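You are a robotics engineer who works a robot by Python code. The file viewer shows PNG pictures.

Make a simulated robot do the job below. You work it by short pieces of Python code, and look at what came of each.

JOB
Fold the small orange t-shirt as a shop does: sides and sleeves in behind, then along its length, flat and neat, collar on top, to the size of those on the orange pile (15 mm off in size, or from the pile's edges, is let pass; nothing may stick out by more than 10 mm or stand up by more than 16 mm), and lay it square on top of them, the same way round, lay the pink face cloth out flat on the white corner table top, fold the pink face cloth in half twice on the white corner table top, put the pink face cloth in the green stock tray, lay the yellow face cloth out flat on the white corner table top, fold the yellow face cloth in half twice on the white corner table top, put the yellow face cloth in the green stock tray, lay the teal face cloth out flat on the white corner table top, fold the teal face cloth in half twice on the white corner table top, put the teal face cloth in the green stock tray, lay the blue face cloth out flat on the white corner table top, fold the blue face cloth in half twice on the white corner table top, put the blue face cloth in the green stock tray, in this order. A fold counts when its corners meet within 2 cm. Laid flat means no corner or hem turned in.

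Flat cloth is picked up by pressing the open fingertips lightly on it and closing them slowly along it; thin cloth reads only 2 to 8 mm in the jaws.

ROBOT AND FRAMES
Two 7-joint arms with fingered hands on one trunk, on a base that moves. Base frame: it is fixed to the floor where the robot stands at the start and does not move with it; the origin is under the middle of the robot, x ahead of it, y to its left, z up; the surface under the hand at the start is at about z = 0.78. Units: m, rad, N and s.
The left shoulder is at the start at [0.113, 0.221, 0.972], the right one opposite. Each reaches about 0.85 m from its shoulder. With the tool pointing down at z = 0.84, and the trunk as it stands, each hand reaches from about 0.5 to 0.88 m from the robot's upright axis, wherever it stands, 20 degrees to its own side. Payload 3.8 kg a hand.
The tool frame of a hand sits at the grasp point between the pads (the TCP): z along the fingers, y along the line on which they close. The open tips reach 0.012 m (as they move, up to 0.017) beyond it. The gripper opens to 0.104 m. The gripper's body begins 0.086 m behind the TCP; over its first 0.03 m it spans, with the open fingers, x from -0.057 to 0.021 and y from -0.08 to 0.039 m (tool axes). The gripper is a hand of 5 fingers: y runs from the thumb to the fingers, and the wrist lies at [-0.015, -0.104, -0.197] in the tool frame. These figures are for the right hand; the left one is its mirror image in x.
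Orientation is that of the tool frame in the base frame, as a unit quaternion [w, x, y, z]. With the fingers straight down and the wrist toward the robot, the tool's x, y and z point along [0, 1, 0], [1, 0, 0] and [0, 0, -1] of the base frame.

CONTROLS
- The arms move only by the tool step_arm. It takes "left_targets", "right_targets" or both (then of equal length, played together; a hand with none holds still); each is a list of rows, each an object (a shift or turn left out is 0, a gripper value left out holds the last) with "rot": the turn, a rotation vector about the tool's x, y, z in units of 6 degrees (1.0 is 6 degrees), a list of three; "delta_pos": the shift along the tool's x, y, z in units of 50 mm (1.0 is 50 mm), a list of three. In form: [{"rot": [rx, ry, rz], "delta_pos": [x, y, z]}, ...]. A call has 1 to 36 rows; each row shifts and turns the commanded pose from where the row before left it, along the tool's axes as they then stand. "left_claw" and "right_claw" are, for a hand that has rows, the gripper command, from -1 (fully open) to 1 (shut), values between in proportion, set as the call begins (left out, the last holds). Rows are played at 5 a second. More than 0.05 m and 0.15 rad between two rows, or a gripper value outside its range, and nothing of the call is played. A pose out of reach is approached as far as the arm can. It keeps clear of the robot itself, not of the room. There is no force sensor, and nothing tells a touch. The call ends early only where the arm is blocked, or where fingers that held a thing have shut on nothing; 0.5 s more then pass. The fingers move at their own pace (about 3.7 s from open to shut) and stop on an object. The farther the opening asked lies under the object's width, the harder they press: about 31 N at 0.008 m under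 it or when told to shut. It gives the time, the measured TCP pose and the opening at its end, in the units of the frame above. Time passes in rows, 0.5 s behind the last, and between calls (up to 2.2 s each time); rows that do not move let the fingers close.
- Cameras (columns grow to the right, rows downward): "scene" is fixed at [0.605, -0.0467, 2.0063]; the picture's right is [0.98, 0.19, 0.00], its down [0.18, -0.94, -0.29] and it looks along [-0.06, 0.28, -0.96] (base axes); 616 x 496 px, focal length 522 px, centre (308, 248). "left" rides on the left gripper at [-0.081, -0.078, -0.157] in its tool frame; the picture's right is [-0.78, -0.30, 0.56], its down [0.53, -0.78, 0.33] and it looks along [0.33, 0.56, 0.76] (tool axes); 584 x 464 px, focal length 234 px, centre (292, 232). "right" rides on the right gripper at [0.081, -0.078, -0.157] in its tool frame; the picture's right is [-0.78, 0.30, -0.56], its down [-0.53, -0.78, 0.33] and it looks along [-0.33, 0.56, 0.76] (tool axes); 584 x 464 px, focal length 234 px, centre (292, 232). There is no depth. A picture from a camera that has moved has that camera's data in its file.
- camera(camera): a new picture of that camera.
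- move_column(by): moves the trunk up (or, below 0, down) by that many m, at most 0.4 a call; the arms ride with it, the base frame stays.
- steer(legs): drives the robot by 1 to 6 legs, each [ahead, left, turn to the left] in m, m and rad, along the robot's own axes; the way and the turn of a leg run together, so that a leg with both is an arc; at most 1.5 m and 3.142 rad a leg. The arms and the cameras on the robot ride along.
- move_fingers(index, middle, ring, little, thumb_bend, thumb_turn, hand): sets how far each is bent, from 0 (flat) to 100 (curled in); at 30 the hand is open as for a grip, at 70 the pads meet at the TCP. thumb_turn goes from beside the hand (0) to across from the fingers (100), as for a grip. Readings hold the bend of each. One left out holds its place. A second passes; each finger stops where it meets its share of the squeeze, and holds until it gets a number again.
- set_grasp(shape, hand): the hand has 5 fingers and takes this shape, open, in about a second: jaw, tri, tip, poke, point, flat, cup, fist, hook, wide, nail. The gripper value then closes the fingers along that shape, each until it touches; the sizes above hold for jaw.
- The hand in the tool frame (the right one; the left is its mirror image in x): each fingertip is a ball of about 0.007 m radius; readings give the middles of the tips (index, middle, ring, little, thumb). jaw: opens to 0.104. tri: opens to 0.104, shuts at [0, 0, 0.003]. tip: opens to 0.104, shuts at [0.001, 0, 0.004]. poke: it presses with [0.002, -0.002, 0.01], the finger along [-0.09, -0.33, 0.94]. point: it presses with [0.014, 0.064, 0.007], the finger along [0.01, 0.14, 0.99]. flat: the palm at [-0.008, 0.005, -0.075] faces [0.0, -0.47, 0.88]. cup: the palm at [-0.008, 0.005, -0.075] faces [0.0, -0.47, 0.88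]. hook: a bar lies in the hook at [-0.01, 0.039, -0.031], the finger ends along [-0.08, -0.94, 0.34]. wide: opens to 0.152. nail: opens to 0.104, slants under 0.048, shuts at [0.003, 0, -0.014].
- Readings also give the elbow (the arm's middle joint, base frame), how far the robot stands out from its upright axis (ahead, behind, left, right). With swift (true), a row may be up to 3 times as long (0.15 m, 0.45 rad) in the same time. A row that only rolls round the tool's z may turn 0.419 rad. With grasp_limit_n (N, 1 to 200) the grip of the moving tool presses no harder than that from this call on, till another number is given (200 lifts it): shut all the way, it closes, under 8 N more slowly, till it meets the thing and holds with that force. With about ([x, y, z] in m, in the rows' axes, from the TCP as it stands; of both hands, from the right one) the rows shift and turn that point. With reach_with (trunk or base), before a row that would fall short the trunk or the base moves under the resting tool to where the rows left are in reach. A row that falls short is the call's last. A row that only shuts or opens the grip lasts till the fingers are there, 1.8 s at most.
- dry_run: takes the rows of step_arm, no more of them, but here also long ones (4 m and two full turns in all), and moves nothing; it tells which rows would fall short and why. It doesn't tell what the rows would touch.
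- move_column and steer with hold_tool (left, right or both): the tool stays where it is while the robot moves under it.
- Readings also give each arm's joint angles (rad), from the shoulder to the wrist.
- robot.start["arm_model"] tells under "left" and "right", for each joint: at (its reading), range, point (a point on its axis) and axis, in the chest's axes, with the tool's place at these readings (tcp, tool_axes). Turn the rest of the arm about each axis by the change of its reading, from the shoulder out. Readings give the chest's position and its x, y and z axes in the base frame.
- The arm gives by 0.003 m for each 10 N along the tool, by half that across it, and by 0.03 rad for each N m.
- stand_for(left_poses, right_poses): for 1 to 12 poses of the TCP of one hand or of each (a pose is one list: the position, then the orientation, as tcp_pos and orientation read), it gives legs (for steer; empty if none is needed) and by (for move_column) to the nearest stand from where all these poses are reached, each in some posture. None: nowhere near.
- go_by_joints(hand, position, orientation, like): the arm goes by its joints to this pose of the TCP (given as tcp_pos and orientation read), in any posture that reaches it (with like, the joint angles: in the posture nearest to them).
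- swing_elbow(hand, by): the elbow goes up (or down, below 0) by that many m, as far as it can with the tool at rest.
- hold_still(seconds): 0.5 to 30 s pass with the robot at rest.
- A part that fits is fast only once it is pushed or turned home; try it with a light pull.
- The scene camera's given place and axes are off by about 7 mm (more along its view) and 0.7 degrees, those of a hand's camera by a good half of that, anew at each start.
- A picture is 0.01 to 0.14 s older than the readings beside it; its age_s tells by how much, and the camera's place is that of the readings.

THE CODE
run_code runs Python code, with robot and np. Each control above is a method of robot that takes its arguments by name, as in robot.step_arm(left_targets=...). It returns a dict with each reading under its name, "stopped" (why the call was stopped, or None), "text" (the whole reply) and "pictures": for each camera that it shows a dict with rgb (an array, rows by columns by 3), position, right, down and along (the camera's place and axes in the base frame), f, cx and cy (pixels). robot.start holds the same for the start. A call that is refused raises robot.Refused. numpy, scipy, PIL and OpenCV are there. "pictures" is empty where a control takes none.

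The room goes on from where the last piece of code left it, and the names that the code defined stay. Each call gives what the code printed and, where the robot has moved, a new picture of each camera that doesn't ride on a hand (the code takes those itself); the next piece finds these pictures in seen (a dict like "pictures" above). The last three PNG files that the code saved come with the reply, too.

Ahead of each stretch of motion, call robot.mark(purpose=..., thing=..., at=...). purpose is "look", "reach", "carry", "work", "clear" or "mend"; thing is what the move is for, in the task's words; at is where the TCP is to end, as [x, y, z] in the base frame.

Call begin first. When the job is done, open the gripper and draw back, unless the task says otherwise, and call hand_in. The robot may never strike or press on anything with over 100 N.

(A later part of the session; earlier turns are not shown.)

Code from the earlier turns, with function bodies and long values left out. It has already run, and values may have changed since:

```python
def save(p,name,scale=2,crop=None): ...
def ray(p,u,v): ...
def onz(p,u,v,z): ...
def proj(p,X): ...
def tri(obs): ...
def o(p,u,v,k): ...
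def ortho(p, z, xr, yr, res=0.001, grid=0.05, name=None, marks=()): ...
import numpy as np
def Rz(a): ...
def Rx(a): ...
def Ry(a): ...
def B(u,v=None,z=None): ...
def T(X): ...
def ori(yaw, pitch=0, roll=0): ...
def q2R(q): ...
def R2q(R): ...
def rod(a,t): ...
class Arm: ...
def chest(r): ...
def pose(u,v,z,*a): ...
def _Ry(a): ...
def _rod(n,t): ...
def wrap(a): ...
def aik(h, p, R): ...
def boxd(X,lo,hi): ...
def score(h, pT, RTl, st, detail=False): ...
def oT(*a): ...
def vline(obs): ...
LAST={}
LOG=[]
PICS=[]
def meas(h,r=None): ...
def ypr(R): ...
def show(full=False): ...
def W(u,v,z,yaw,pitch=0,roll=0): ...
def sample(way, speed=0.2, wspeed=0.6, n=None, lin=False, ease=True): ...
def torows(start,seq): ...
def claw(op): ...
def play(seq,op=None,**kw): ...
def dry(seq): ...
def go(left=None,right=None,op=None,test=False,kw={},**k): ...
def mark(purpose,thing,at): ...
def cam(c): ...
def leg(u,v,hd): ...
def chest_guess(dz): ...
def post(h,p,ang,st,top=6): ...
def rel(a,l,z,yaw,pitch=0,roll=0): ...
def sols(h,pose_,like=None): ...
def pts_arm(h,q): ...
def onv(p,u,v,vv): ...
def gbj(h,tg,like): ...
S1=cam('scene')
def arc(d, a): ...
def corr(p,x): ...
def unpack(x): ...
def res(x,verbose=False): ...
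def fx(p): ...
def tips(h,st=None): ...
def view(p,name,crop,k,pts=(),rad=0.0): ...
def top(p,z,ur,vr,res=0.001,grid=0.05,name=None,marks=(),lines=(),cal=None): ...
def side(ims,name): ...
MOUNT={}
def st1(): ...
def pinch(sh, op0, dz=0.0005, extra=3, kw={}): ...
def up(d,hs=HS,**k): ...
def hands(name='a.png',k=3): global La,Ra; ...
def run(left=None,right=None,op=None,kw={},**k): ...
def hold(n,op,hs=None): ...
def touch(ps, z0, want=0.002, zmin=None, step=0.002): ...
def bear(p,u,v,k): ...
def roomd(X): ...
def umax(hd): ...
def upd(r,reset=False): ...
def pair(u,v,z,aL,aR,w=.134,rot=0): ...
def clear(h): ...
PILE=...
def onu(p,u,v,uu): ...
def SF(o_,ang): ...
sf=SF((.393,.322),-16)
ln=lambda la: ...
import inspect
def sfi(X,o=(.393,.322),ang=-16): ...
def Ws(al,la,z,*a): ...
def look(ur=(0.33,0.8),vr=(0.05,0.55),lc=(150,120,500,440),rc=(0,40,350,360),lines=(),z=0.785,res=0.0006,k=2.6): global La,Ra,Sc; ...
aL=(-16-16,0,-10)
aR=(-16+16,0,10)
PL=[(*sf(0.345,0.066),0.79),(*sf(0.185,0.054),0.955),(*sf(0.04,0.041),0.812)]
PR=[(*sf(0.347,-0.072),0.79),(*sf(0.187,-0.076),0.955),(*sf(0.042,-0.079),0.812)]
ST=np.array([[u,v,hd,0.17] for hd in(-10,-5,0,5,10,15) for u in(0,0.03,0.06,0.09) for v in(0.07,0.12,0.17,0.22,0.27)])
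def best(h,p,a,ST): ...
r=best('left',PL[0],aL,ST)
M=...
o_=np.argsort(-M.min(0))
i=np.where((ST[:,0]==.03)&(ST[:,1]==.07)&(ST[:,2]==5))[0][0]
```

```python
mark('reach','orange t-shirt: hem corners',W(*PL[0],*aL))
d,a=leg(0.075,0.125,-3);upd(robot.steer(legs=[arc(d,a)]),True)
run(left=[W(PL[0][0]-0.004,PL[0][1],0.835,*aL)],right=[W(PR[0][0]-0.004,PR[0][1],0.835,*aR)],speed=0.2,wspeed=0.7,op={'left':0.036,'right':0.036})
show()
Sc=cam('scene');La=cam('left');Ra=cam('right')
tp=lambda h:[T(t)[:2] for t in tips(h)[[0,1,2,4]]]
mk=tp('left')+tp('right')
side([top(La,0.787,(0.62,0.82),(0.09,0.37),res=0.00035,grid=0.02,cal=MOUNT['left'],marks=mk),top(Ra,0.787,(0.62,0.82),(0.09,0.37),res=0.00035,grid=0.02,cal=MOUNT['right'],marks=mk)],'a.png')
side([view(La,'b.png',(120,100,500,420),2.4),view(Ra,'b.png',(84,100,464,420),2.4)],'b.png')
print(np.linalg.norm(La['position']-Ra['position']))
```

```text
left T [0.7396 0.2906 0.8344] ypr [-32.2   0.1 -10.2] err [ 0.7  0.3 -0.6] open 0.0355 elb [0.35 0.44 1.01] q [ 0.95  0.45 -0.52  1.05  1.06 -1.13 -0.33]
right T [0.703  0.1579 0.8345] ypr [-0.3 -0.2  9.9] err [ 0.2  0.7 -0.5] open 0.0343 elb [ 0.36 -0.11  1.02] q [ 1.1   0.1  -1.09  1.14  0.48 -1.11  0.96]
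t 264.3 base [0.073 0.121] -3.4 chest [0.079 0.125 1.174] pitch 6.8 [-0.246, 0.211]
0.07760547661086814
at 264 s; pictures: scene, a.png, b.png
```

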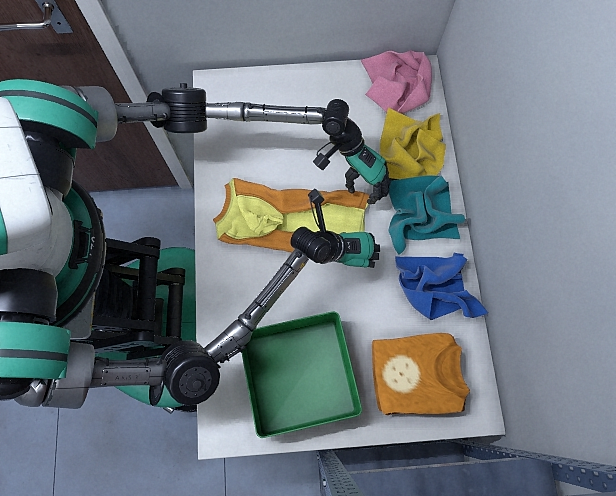

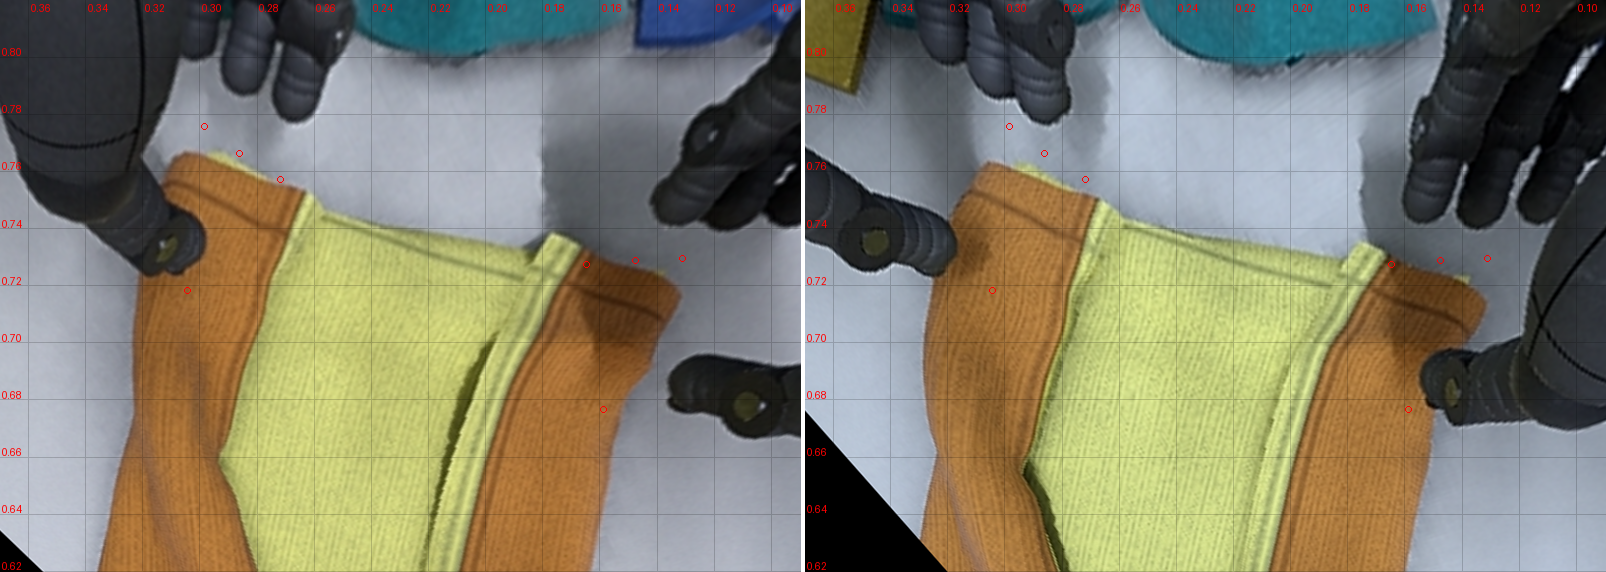

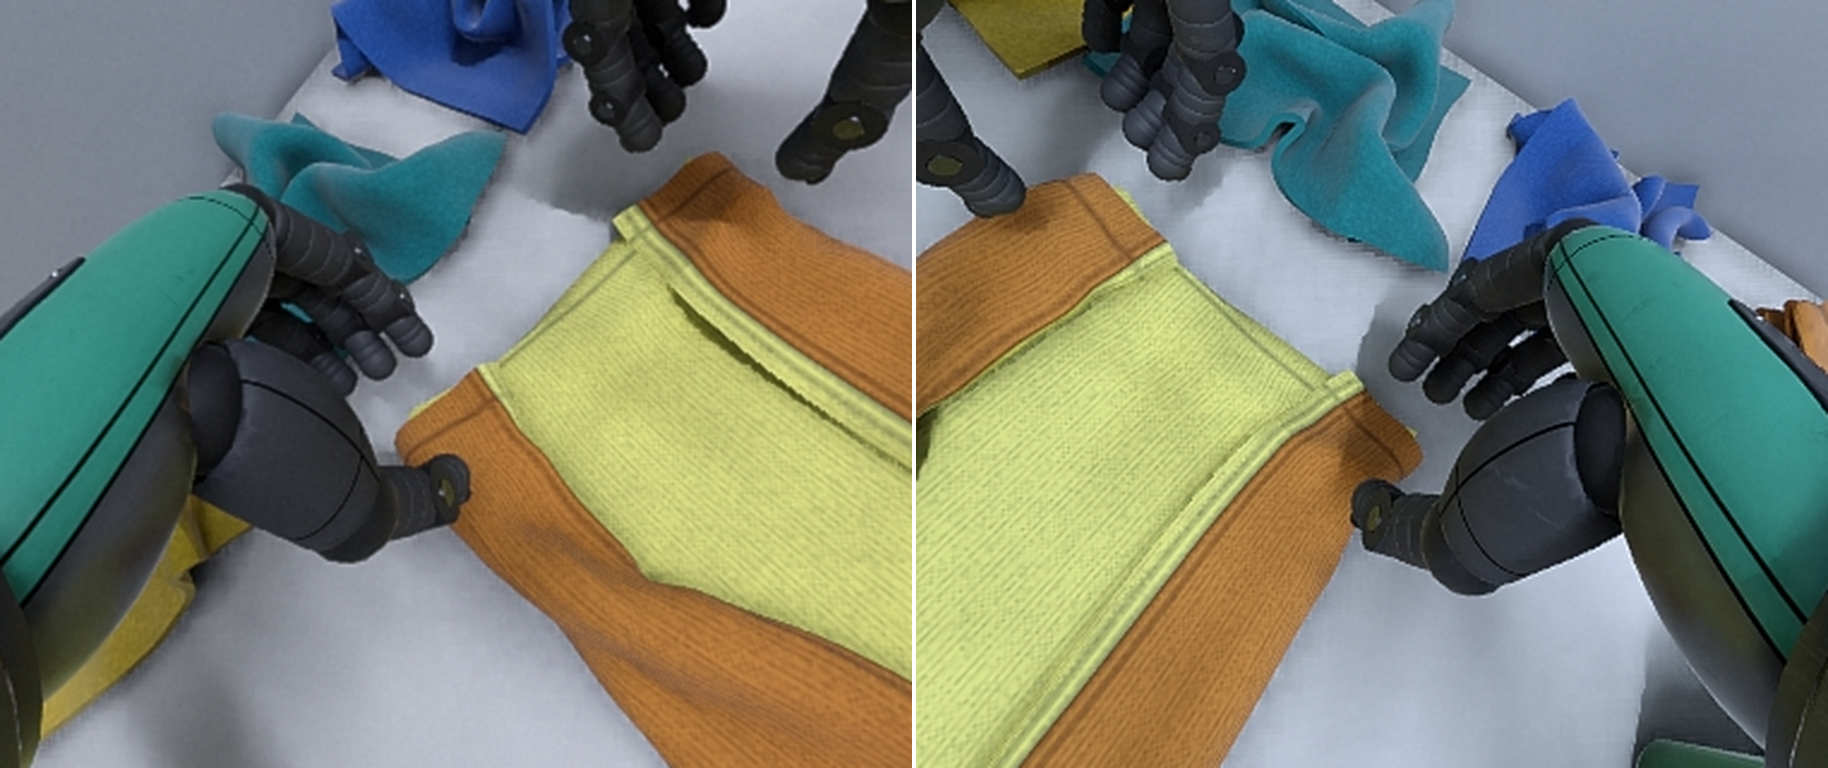

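```python
gl=(0.7465,0.2895);gr=(0.7115,0.1625)
mark('reach','orange t-shirt: hem corners',W(*gl,0.792,*aL))
run(left=[W(*gl,0.803,*aL)],right=[W(*gr,0.803,*aR)],speed=0.08,op={'left':0.031,'right':0.031})
touch({'left':(*gl,*aL),'right':(*gr,*aR)},0.7935,want=0.002,zmin=0.787)
st1()
pinch({'left':0,'right':0},0.031,kw=dict(grasp_limit_n=15))
st1()
e1=np.array([np.cos(np.radians(-16)),np.sin(np.radians(-16))]);e2=np.array([-e1[1],e1[0]])
mark('work','orange t-shirt: fold the hem onto the shoulders',W(*PL[2],*aL))
pl=np.array(gl)-0.018*e1-0.003*e2;pr=np.array(gr)-0.018*e1+0.002*e2
run(left=[W(*pl,0.825,*aL)],right=[W(*pr,0.825,*aR)],speed=0.07)
st1()
La=cam('left');Ra=cam('right')
side([view(La,'b.png',(120,100,500,420),2.4),view(Ra,'b.png',(84,100,464,420),2.4)],'b.png')
```

```text
{'left': (0.7935, np.float64(-0.5)), 'right': (0.7935, np.float64(-0.3))}
{'left': (0.7905, np.float64(-0.1)), 'right': (0.7905, np.float64(0.6))}
{'left': (0.7875, np.float64(2.7)), 'right': (0.789, np.float64(2.0))}
l cz 0.7875 err [0.6 1.  2.7] op 0.0309 tipz [0.7877 0.7849 0.7868] b [59.0, 58.0, 58.0, 58.0, 59.0, 100.0] | r cz 0.7890 err [-0.1  0.4  2. ] op 0.03 tipz [0.7884 0.7855 0.7884] b [58.0, 59.0, 58.0, 58.0, 59.0, 100.0]
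l cz 0.7880 err [0.3 0.4 2.3] op 0.0 tipz [0.7869 0.7843 0.7868] b [68.0, 71.0, 72.0, 72.0, 70.0, 100.0] | r cz 0.7895 err [-0.4  0.9  2.5] op 0.0 tipz [0.7882 0.7842 0.7888] b [68.0, 70.0, 71.0, 72.0, 70.0, 100.0]
l cz 0.8250 err [-0.2  1.3 -0.7] op 0.0 tipz [0.8204 0.8182 0.8209] b [67.0, 71.0, 72.0, 72.0, 70.0, 100.0] | r cz 0.8250 err [ 0.1  0.1 -0.1] op 0.0 tipz [0.8211 0.8176 0.8213] b [68.0, 70.0, 71.0, 72.0, 70.0, 100.0]
at 272 s; pictures: scene, b.png
```

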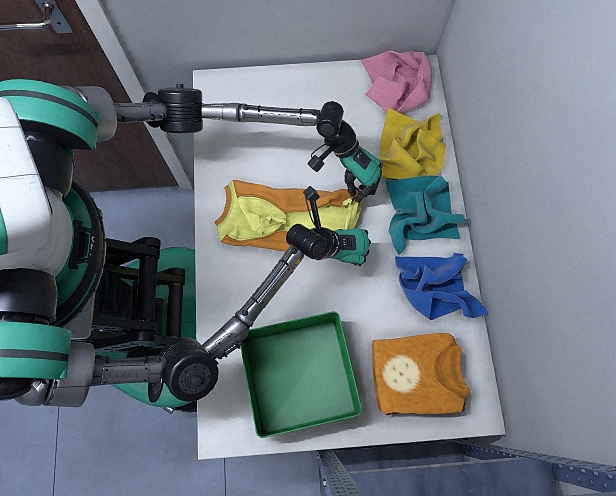

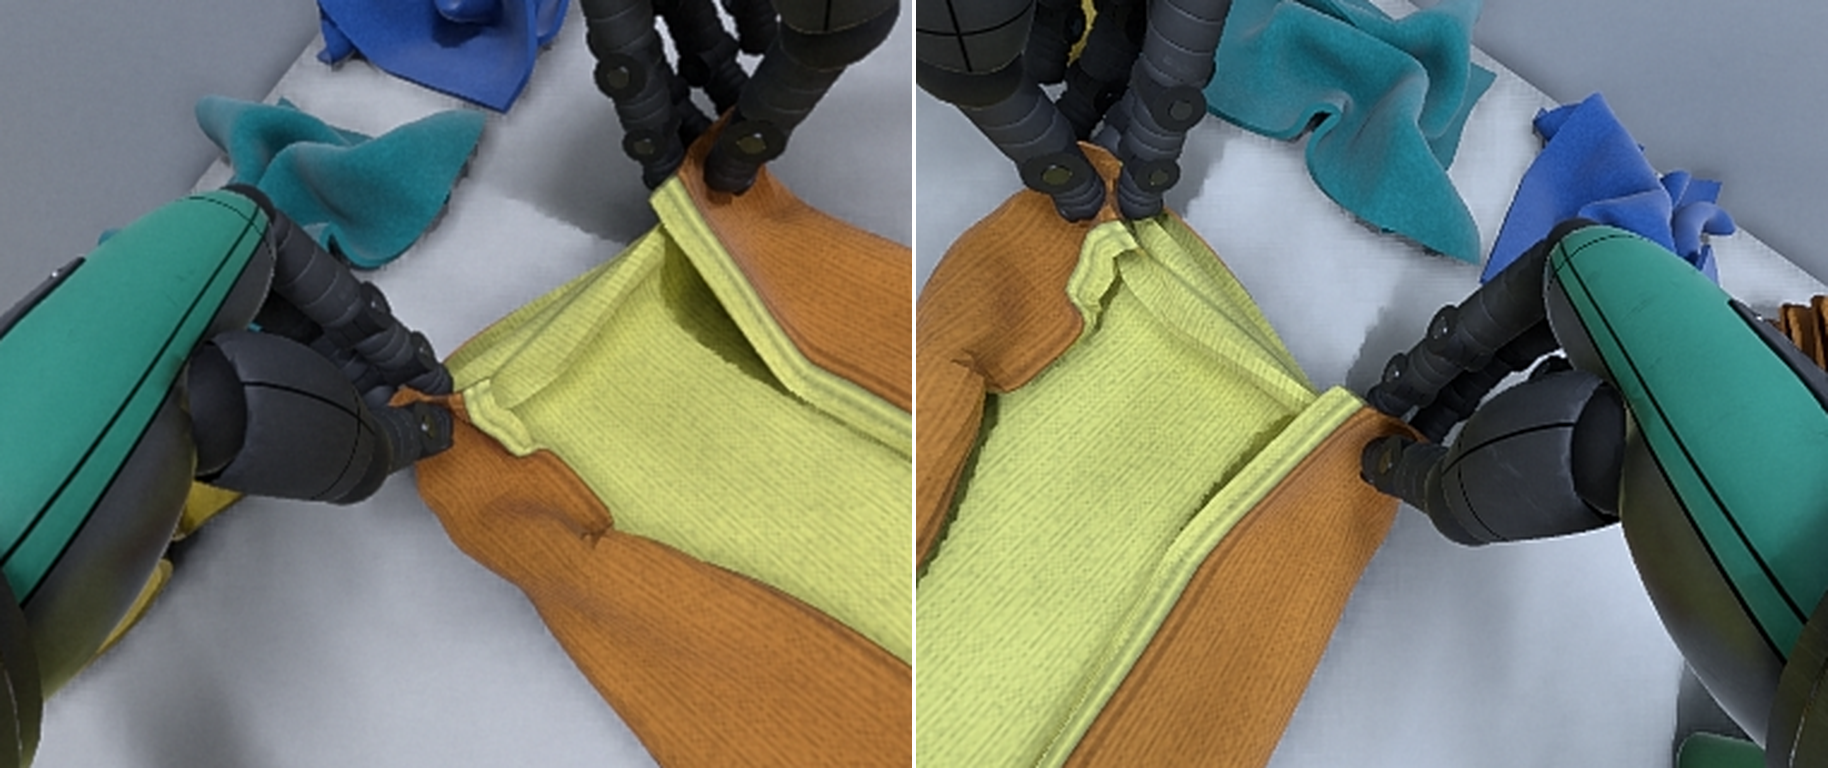

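```python
Sc=cam('scene');top(Sc,0.785,(0.33,0.8),(0.05,0.55),res=0.0006,name='c.png',lines=[ln(0.064),ln(-0.102)])
run(left=[Ws(0.285,0.063,0.872,*aL),Ws(0.225,0.058,0.932,*aL)],right=[Ws(0.285,-0.066,0.872,*aR),Ws(0.225,-0.070,0.932,*aR)],speed=0.1)
look(lines=[ln(0.064),ln(-0.102)],lc=(120,100,584,464),rc=(0,100,464,464),k=2.0)
```

```text
at 275 s; pictures: scene, c.png, a.png, b.png
```

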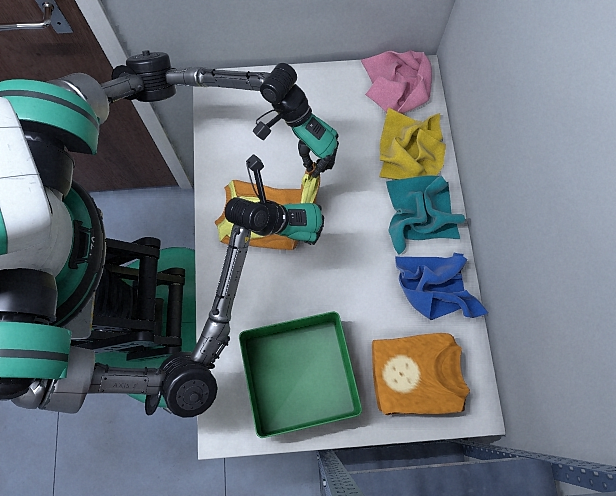

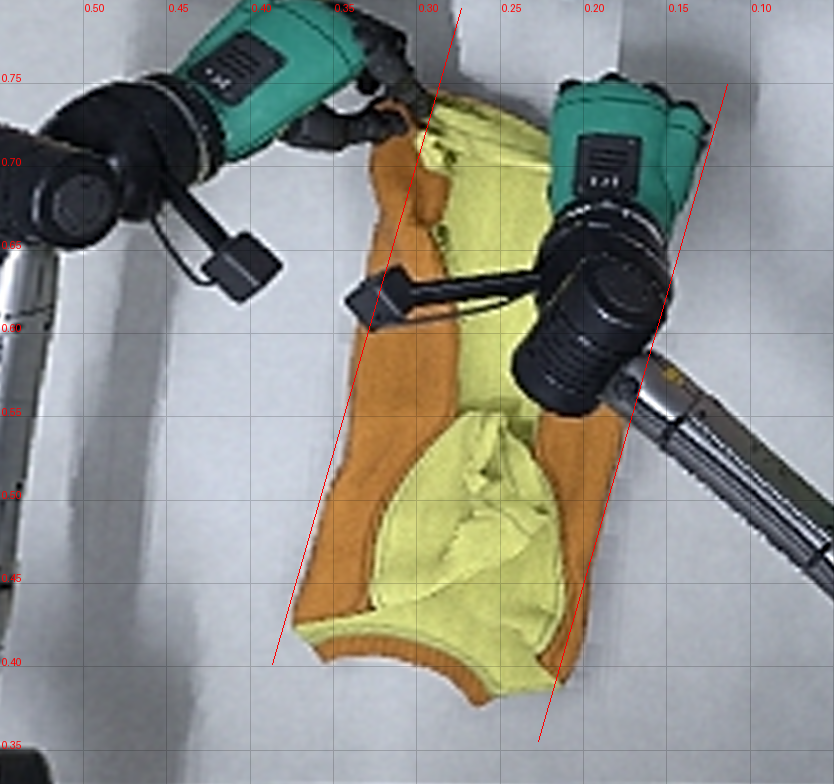

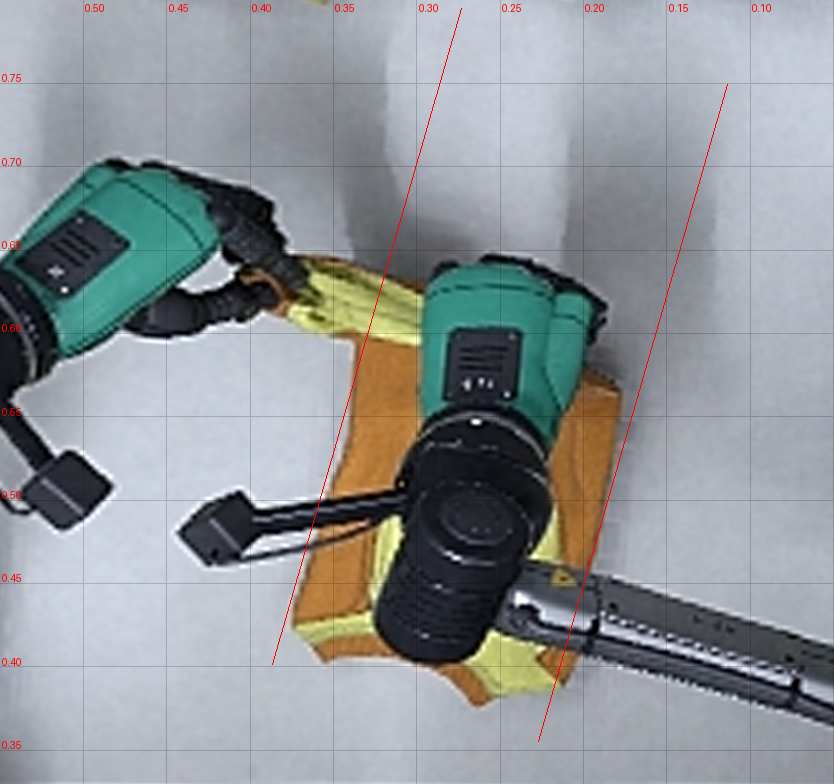

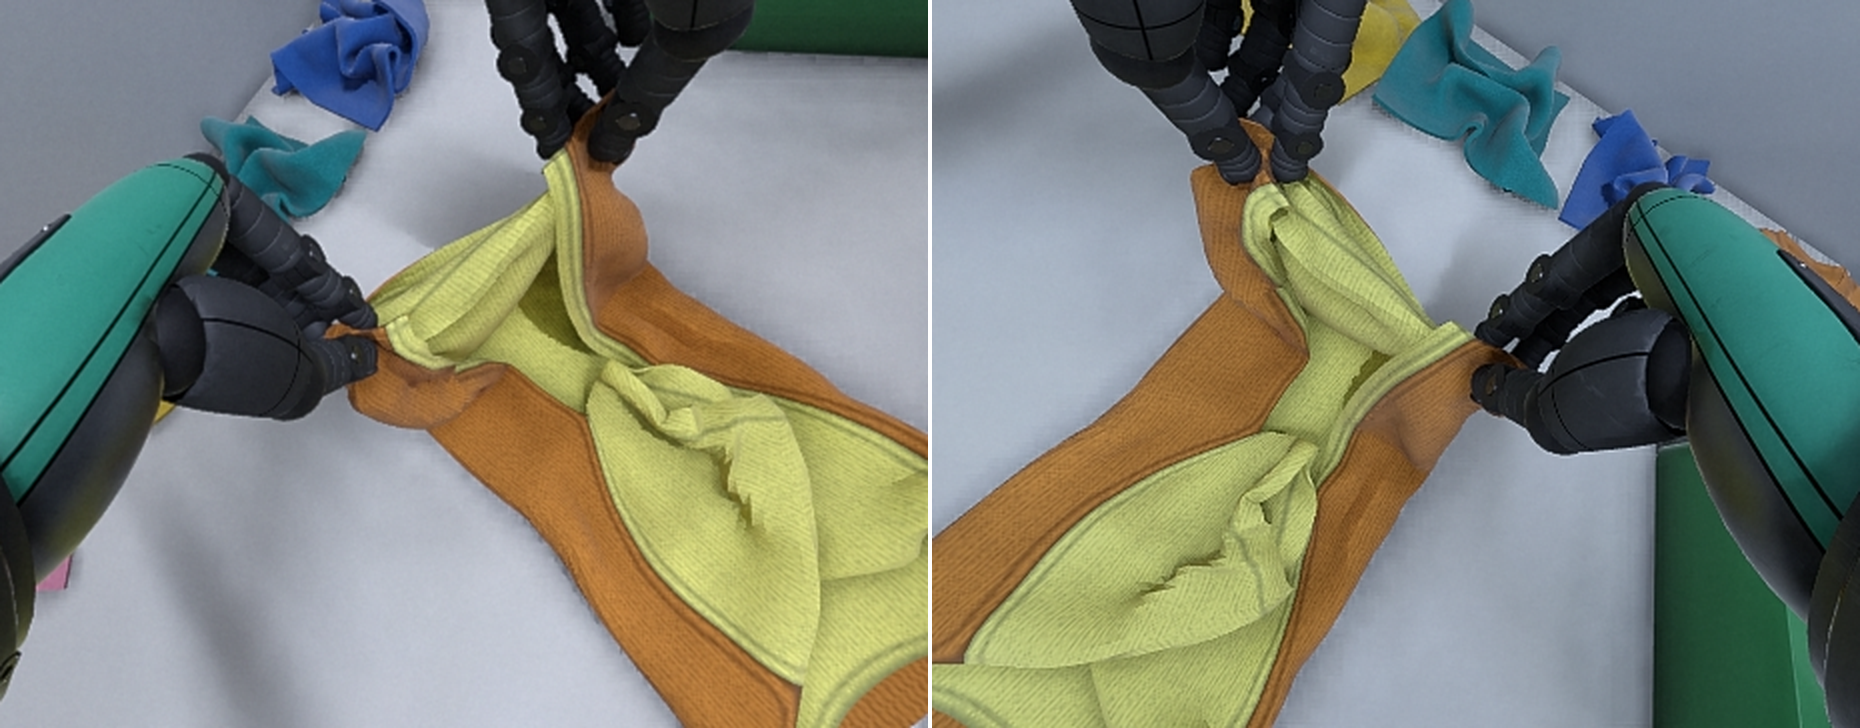

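```python
sf=SF((0.4065,0.293),-12);aL=(-29,0,-11);aR=(4,0,11)
run(left=[Ws(0.168,0.064,0.965,*aL),Ws(0.135,0.062,0.945,*aL),Ws(0.09,0.061,0.90,*aL)],right=[Ws(0.165,-0.060,0.965,*aR),Ws(0.132,-0.060,0.945,*aR),Ws(0.087,-0.061,0.90,*aR)],speed=0.08)
look(lines=[ln(0.083),ln(-0.083),[sf(0,-.12),sf(0,.12)],[sf(0.175,-.12),sf(0.175,.12)]],lc=(120,100,584,464),rc=(0,100,464,464),k=2.0)
print(np.linalg.norm(La['position']-Ra['position']))
```

```text
0.06852313477943052
at 278 s; pictures: scene, a.png, b.png
```

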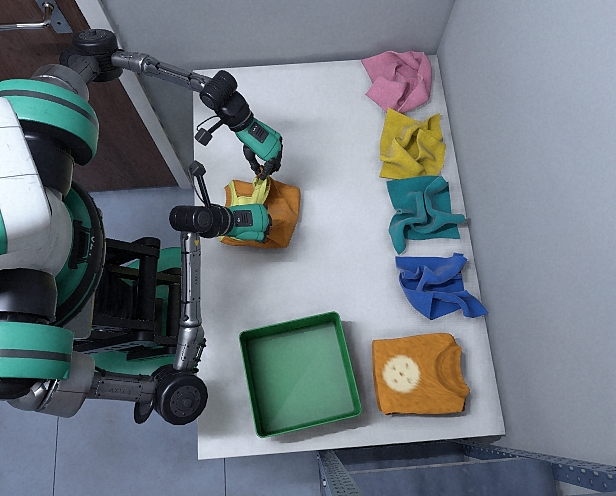

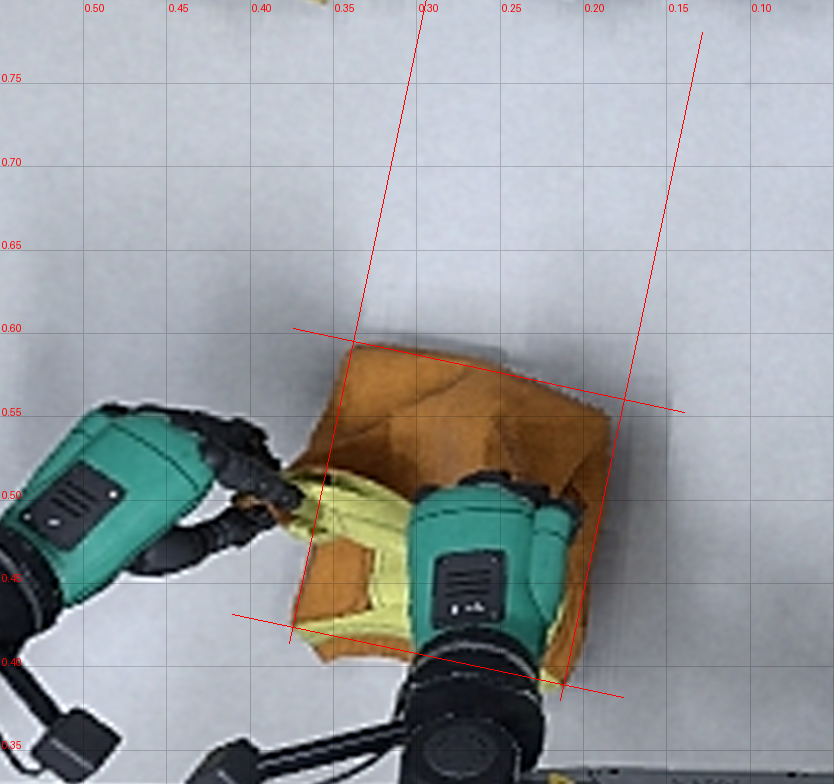

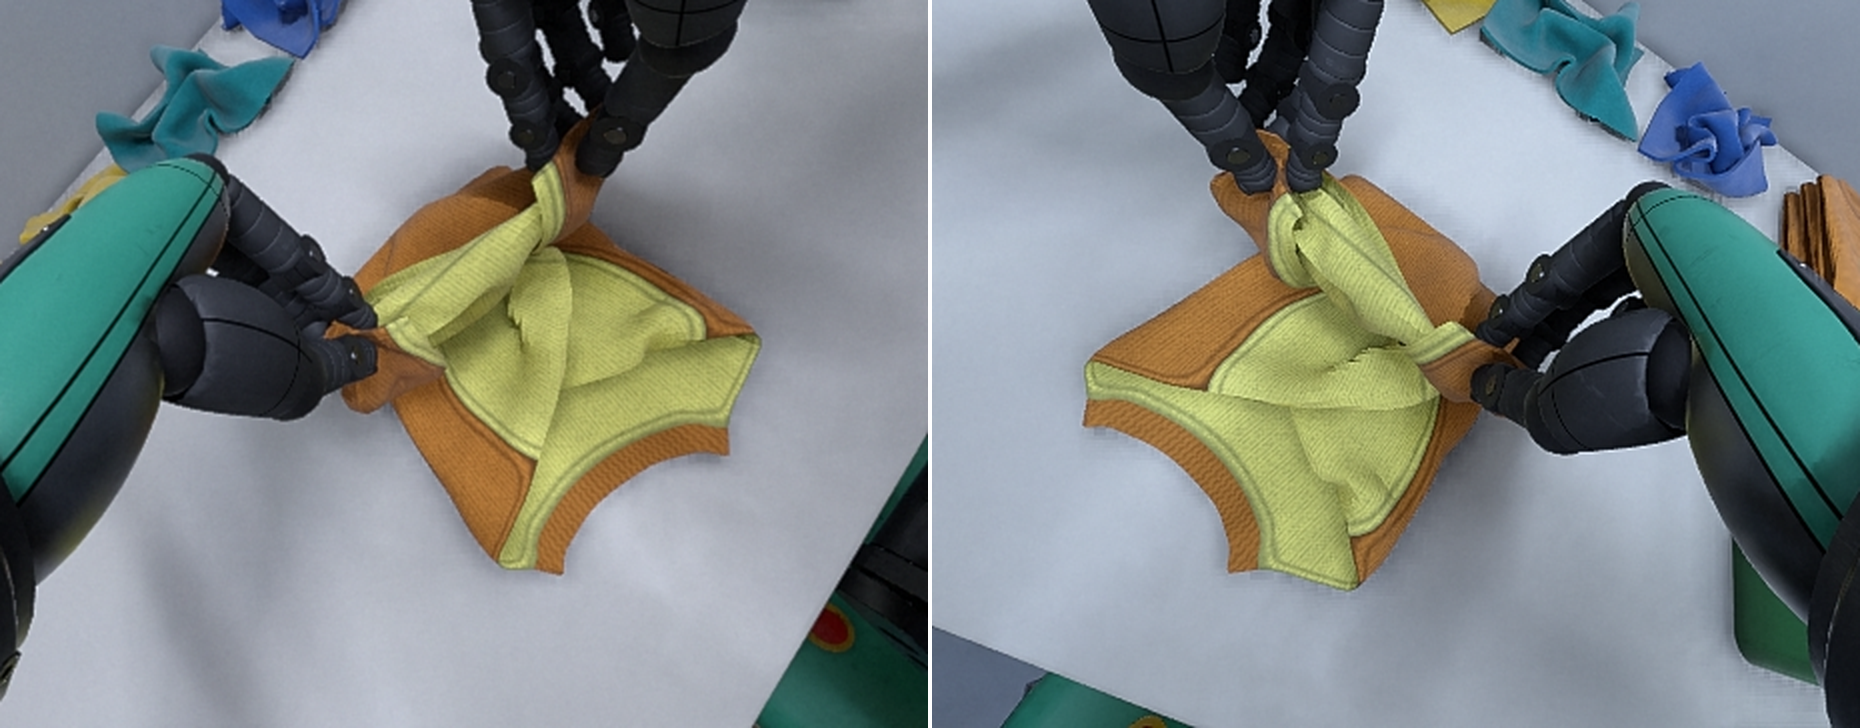

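```python
show();clear('left');clear('right')
for h,a_,la in(('left',aL,0.06),('right',aR,-0.06)):
    q,mg,El,sl=sols(h,Ws(0.015,la,0.812,*a_));print(h)
    for k in np.linspace(0,len(q)-1,8).astype(int): print(q[k].round(2),mg[k].round(2),El[k].round(2))
```

```text
left T [0.5073 0.3349 0.8997] ypr [-29.   -0.1 -10.9] err [ 0.   1.  -0.3] open 0.0 elb [0.16 0.59 1.02] q [ 0.05  1.03  0.01  2.21  1.19 -1.17  0.16]
right T [0.4791 0.2158 0.8996] ypr [ 3.9 -0.3 10.9] err [ 0.2  0.6 -0.4] open 0.0 elb [ 0.32 -0.15  0.98] q [ 0.95  0.22 -1.22  2.02  0.33 -1.64  1.32]
t 277.5 base [0.073 0.121] -3.4 chest [0.078 0.125 1.174] pitch 6.7 [-0.246, 0.211]
left clearance 0.059 at [0.16 0.59 1.02] wrist [0.441 0.431 1.091]
right clearance 0.08 at [ 0.32 -0.15  0.98] wrist [0.379 0.157 1.091]
left
[ 0.   -0.33  0.55  2.3   0.45 -1.82 -0.85] 0.07 [0.12 0.26 0.89]
[-0.25  0.21  0.34  2.3   0.81 -1.49 -0.41] 0.21 [0.06 0.42 0.9 ]
[-0.47  0.88  0.23  2.3   1.06 -0.98 -0.02] 0.21 [0.07 0.58 1.  ]
[-0.05 -0.24  0.51  2.3  -2.63  1.78  2.37] 0.16 [0.1  0.29 0.88]
[-0.32  0.4   0.29  2.3  -2.25  1.36  2.85] 0.15 [0.05 0.47 0.92]
[-0.21  1.78 -0.37  2.3   0.87 -0.27  0.76] 0.21 [0.19 0.63 1.21]
[ 1.    1.64 -1.51  2.3  -2.09  0.42 -2.68] 0.21 [0.15 0.64 1.17]
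[-0.61  2.46 -0.24  2.3   2.09  0.41 -0.03] 0.11 [0.31 0.52 1.32]
right
[ 2.17 -0.32 -2.35  2.03  0.81 -0.9   2.72] 0.08 [ 0.36 -0.    1.28]
[ 1.73  0.03 -2.12  2.03  0.64 -1.24  2.29] 0.43 [ 0.4  -0.1   1.17]
[ 1.11  0.25 -1.69  2.03  0.3  -1.51  1.76] 0.48 [ 0.34 -0.16  1.01]
[ 0.46  0.16 -1.2   2.03 -0.13 -1.56  1.17] 0.45 [ 0.21 -0.12  0.9 ]
[-0.1  -0.18 -0.86  2.03 -0.52 -1.37  0.62] 0.22 [ 0.07 -0.02  0.89]
[ 1.89 -0.08 -2.21  2.03 -2.43  1.14 -0.71] 0.33 [ 0.39 -0.07  1.21]
[ 1.3   0.21 -1.82  2.03 -2.73  1.45 -1.22] 0.13 [ 0.37 -0.15  1.05]
[-0.24 -0.31 -0.8   2.03  2.53  1.28 -2.67] 0.09 [0.04 0.01 0.91]
at 278 s; pictures: none, as the robot has not moved
```

```python
v0=0.25
PL=[((0.507,0.335,0.90),aL),((*sf(0.015,0.06),0.812),aL),((0.36,v0+0.06,0.795),(-17,0,-11)),((0.318,v0+0.06,0.79),(-17,55,0)),((0.27,v0+0.06,0.76),(-17,60,0)),((0.36,v0+0.06,1.03),(-17,20,-8))]
PR=[((0.479,0.216,0.90),aR),((*sf(0.015,-0.06),0.812),aR),((0.36,v0-0.06,0.795),(17,0,11)),((0.318,v0-0.06,0.79),(17,55,0)),((0.27,v0-0.06,0.76),(17,60,0)),((0.36,v0-0.06,1.03),(17,20,8))]
ST=np.array([[u,v,hd,0.17] for hd in(-5,0,5,10,15) for u in(-0.26,-0.22,-0.18,-0.14,-0.10,-0.06) for v in(0.07,0.12,0.17,0.22)])
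M=np.array([best('left',p,a,ST) for p,a in PL]+[best('right',p,a,ST) for p,a in PR])
o_=np.argsort(-M.min(0))
for i in o_[:16]: print(ST[i],M[:,i].round(2))
print(min((T([l['base position'][0],l['base position'][1],0])[0] for l in LOG if 'base position' in l),default=None), [k for k in LAST if 'base' in k or 'stand' in k])
```

```text
[-0.18  0.17  0.    0.17] [0.34 0.58 0.52 0.41 0.42 0.35 0.52 0.68 0.79 0.59 0.47 0.49]
[-0.14  0.07  5.    0.17] [0.38 0.72 0.69 0.7  0.72 0.33 0.52 0.54 0.77 0.5  0.34 0.5 ]
[-0.14  0.12 10.    0.17] [0.31 0.63 0.59 0.53 0.53 0.36 0.83 0.83 0.69 0.47 0.3  0.3 ]
[-0.18  0.12  0.    0.17] [0.29 0.67 0.61 0.57 0.57 0.37 0.36 0.51 0.76 0.59 0.45 0.59]
[-0.14  0.12  5.    0.17] [0.46 0.64 0.6  0.53 0.54 0.29 0.69 0.7  0.77 0.48 0.34 0.38]
[-0.18  0.22 -5.    0.17] [0.5  0.49 0.4  0.3  0.28 0.29 0.5  0.69 0.79 0.63 0.51 0.5 ]
[-0.18  0.17 -5.    0.17] [0.48 0.58 0.55 0.44 0.46 0.28 0.37 0.54 0.78 0.59 0.48 0.57]
[-0.14  0.17  5.    0.17] [0.5  0.52 0.47 0.37 0.39 0.27 0.85 0.86 0.68 0.52 0.35 0.27]
[-0.18  0.22  0.    0.17] [0.35 0.48 0.41 0.29 0.27 0.37 0.66 0.82 0.79 0.65 0.51 0.42]
[-0.14  0.07  0.    0.17] [0.52 0.71 0.68 0.66 0.67 0.26 0.38 0.41 0.66 0.51 0.36 0.57]
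[-0.14  0.07 10.    0.17] [0.23 0.6  0.68 0.68 0.68 0.4  0.67 0.66 0.79 0.47 0.33 0.43]
[-0.14  0.12  0.    0.17] [0.6  0.63 0.6  0.54 0.56 0.22 0.55 0.58 0.79 0.49 0.36 0.45]
[-0.14  0.22  0.    0.17] [0.53 0.42 0.39 0.24 0.25 0.22 0.85 0.87 0.69 0.56 0.43 0.27]
[-0.1   0.07 10.    0.17] [0.54 0.7  0.67 0.65 0.68 0.25 0.72 0.69 0.68 0.37 0.21 0.32]
[-0.18  0.12 -5.    0.17] [0.44 0.66 0.62 0.59 0.59 0.3  0.21 0.38 0.63 0.61 0.46 0.67]
[-0.14  0.17 10.    0.17] [0.35 0.5  0.45 0.37 0.38 0.35 0.95 0.81 0.6  0.5  0.34 0.2 ]
None ['stands out']
at 278 s; pictures: none, as the robot has not moved
```

```python
print({k:LAST[k] for k in LAST if k not in('text',) and not k.startswith(('left','right'))})
ch=np.array([T(l['chest position']) for l in LOG if 'chest position' in l]);print(ch[:,0].min(),ch[:,1].min(),ch[:,1].max(),len(PICS))
# hand pictures that looked most toward the rear
c=[(float(T(p['along'])[0]),i) for i,p in enumerate(PICS) if p['name']!='scene'];c.sort();print(c[:5])
side([view(PICS[i],'b.png',(0,0,584,464),1.1) for _,i in c[:3]],'b.png')
```

```text
{'stopped': None, 'clock': 277.5, 'trunk travel left (down, up)': [-0.246, 0.211], 'robot x, y, heading': [0.0378, 0.1359, 0.212], 'stands out': [0.48, 0.38, 0.55, 0.33], 'chest position': [0.0423, 0.141, 1.1742], 'chest axes': [[0.9703, 0.2119, -0.1169], [-0.2133, 0.977, -0.0001], [0.1141, 0.0251, 0.9931]], 'arm_model': {'left': {'at': [-1.02189, 1.31196, 2.39128, 1.84935, 1.79088, -1.88461, 0.10926], 'range': [[-1.15192, 2.96706], [-0.40143, 2.56563], [-2.56563, 2.56563], [0.03491, 2.51327], [-2.86234, 2.86234], [-2.00713, 2.00713], [-3.00197, 3.00197]], 'point': [[0.0396, 0.1519, 0.0002], [0.0396, 0.221, 0.0002], [0.0205, 0.3057, -0.0115], [-0.0188, 0.5084, -0.0101], [0.001, 0.527, 0.0955], [0.053, 0.5051,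 0.3112], [0.0999, 0.5052, 0.2824]], 'axis': [[0.0001, -1.0, -0.0001], [0.522, 0.0001, -0.8529], [0.2183, -0.9667, 0.1335], [0.9591, 0.1873, -0.2124], [-0.2335, 0.0982, -0.9674], [-0.0529, -0.9947, -0.0882], [-0.8514, -0.0013, 0.5244]], 'slides': [False, False, False, False, False, False, False], 'tcp': [0.2222, 0.4902, 0.1657], 'tool_axes': [[-0.0043, 1.0, -0.0046], [0.9312, 0.0057, 0.3644], [0.3644, -0.0027, -0.9312]]}, 'right': {'at': [2.69479, 0.29199, -1.4008, 1.7757, -1.42332, 1.74725, -1.63886], 'range': [[-1.15192, 2.96706], [-0.40143, 2.56563], [-2.56563, 2.56563], [0.03491, 2.51327], [-2.86234, 2.86234], [-2.00713, 2.00713], [-3.00197, 3.00197]], 'point': [[0.0397, -0.1522, 0.0001], [0.0397, -0.2212, 0.0001], [0.0759, -0.2465, 0.0758], [0.1595, -0.2774, 0.2621], [0.1594, -0.1769, 0.3045], [0.1341, 0.0423, 0.3371], [0.1807, 0.0422, 0.308]], 'axis': [[0.0001, -1.0, -0.0001], [0.902, 0.0001, -0.4318], [0.4136, -0.2879, 0.8638], [-0.91, -0.1621, 0.3817], [-0.1136, 0.9827, 0.1464], [-0.5281, 0.0651, -0.8467], [0.8484, -0.0017, -0.5294]], 'slides': [False, False, False, False, False, False, False], 'tcp': [0.3023, 0.0568, 0.1905], 'tool_axes': [[-0.0001, 1.0, -0.0034], [0.9333, 0.0013, 0.359], [0.359, -0.0031, -0.9333]]}}}
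-0.05449715741286819 -0.02009066665369797 0.16665572448997462 167
[(-0.1060264897202903, 6), (0.23590998531760227, 132), (0.23592051762271274, 138), (0.23608086064835967, 147), (0.23617722369368052, 128)]
at 278 s; pictures: b.png
```

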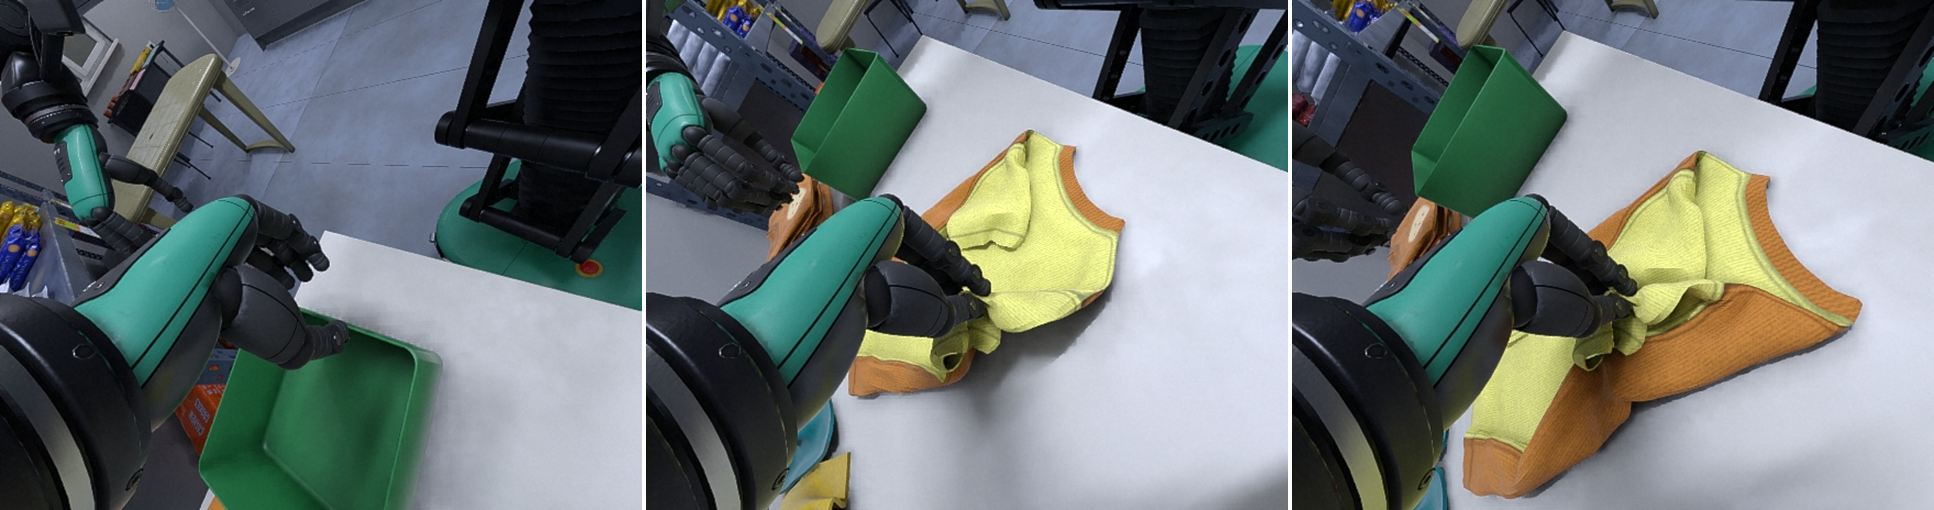

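```python
mark('work','orange t-shirt: fold the hem onto the shoulders',Ws(0.018,0.06,0.812,*aL))
upd(robot.swing_elbow(hand='left',by=-0.06));clear('left')
d,a=leg(-0.14,0.115,2);upd(robot.steer(legs=[arc(d,a)],hold_tool='both'),True)
show();clear('left');clear('right')
run(left=[Ws(0.05,0.061,0.855,*aL),Ws(0.022,0.060,0.822,*aL)],right=[Ws(0.047,-0.061,0.855,*aR),Ws(0.019,-0.061,0.822,*aR)],speed=0.07)
box=[ln(0.083),ln(-0.083),[sf(0,-.12),sf(0,.12)],[sf(0.175,-.12),sf(0.175,.12)]]
look(lines=box,lc=(120,100,584,464),rc=(0,100,464,464),k=2.0)
```

```text
left clearance 0.08 at [0.16 0.55 0.97] wrist [0.442 0.431 1.091]
left T [0.5107 0.337  0.8989] ypr [-28.7   0.1 -11.1] err [0. 0. 0.] open 0.0 elb [0.12 0.46 1.02] q [ 1.    0.41 -0.42  1.12  1.   -1.31 -0.3 ]
right T [0.4825 0.2181 0.8996] ypr [ 4.1  0.  11.1] err [0. 0. 0.] open 0.0 elb [ 0.18 -0.1   1.04] q [ 1.17  0.11 -1.04  1.25  0.52 -1.25  0.99]
t 283.6 base [-0.138  0.117] 2.1 chest [-0.131  0.119  1.173] pitch 6.8 [-0.245, 0.211]
left clearance 0.139 at [0.12 0.46 1.02] wrist [0.444 0.434 1.09 ]
right clearance 0.192 at [0.31 0.07 1.07] wrist [0.382 0.158 1.09 ]
at 286 s; pictures: scene, a.png, b.png
```

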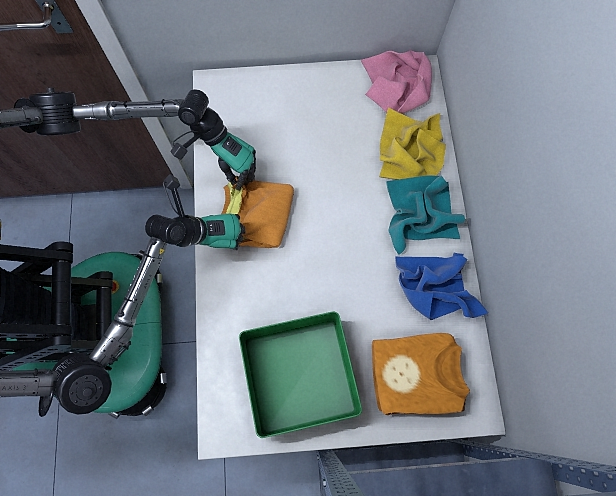

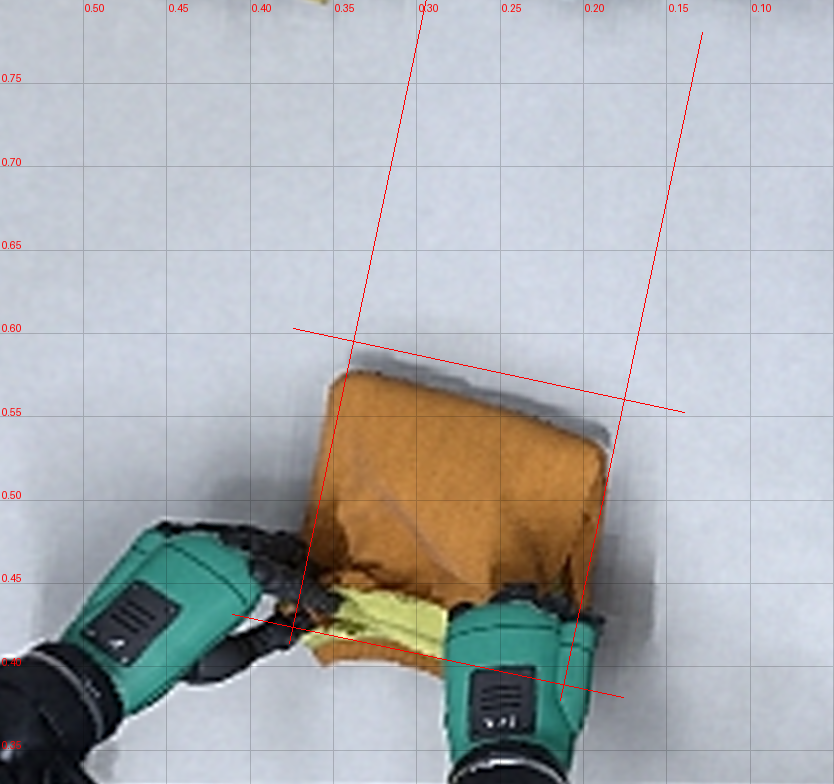

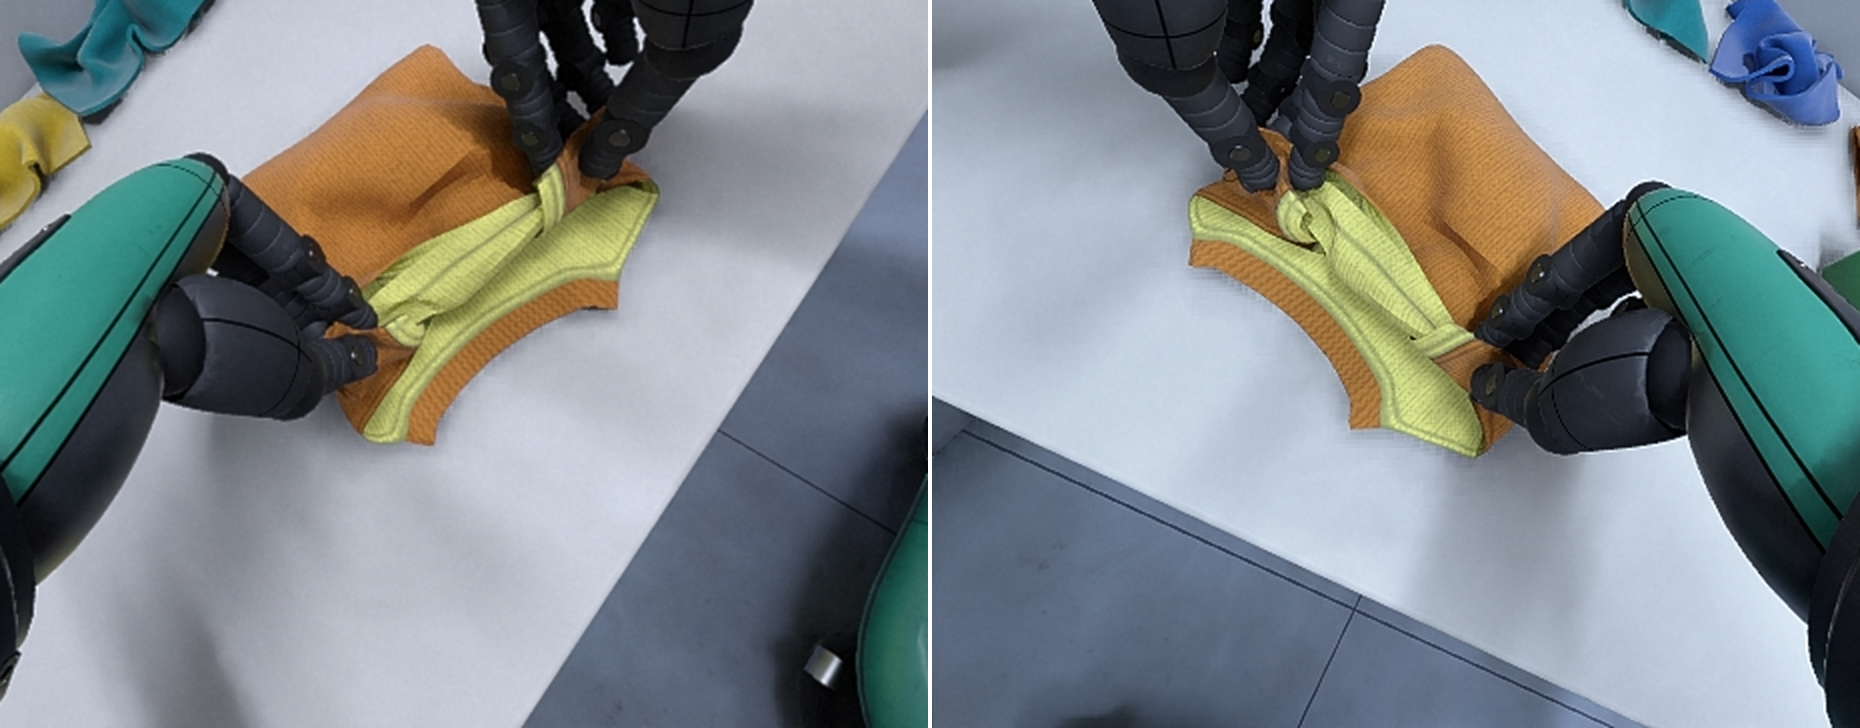

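```python
side([top(S1,0.781,(0.3,0.82),(0.0,0.72),res=0.0007),top(Sc,0.835,(0.68,0.96),(-0.26,-0.02),res=0.0004,grid=0.02,lines=[list(PILE)+[PILE[0]]])],'a.png')
side([top(La,0.81,(0.36,0.62),(0.16,0.42),res=0.0004,grid=0.02,cal=MOUNT['left'],lines=box),top(Ra,0.81,(0.36,0.62),(0.16,0.42),res=0.0004,grid=0.02,cal=MOUNT['right'],lines=box),top(Sc,0.81,(0.36,0.62),(0.16,0.42),res=0.0004,grid=0.02,lines=box)],'b.png')
```

```text
at 286 s; pictures: a.png, b.png
```

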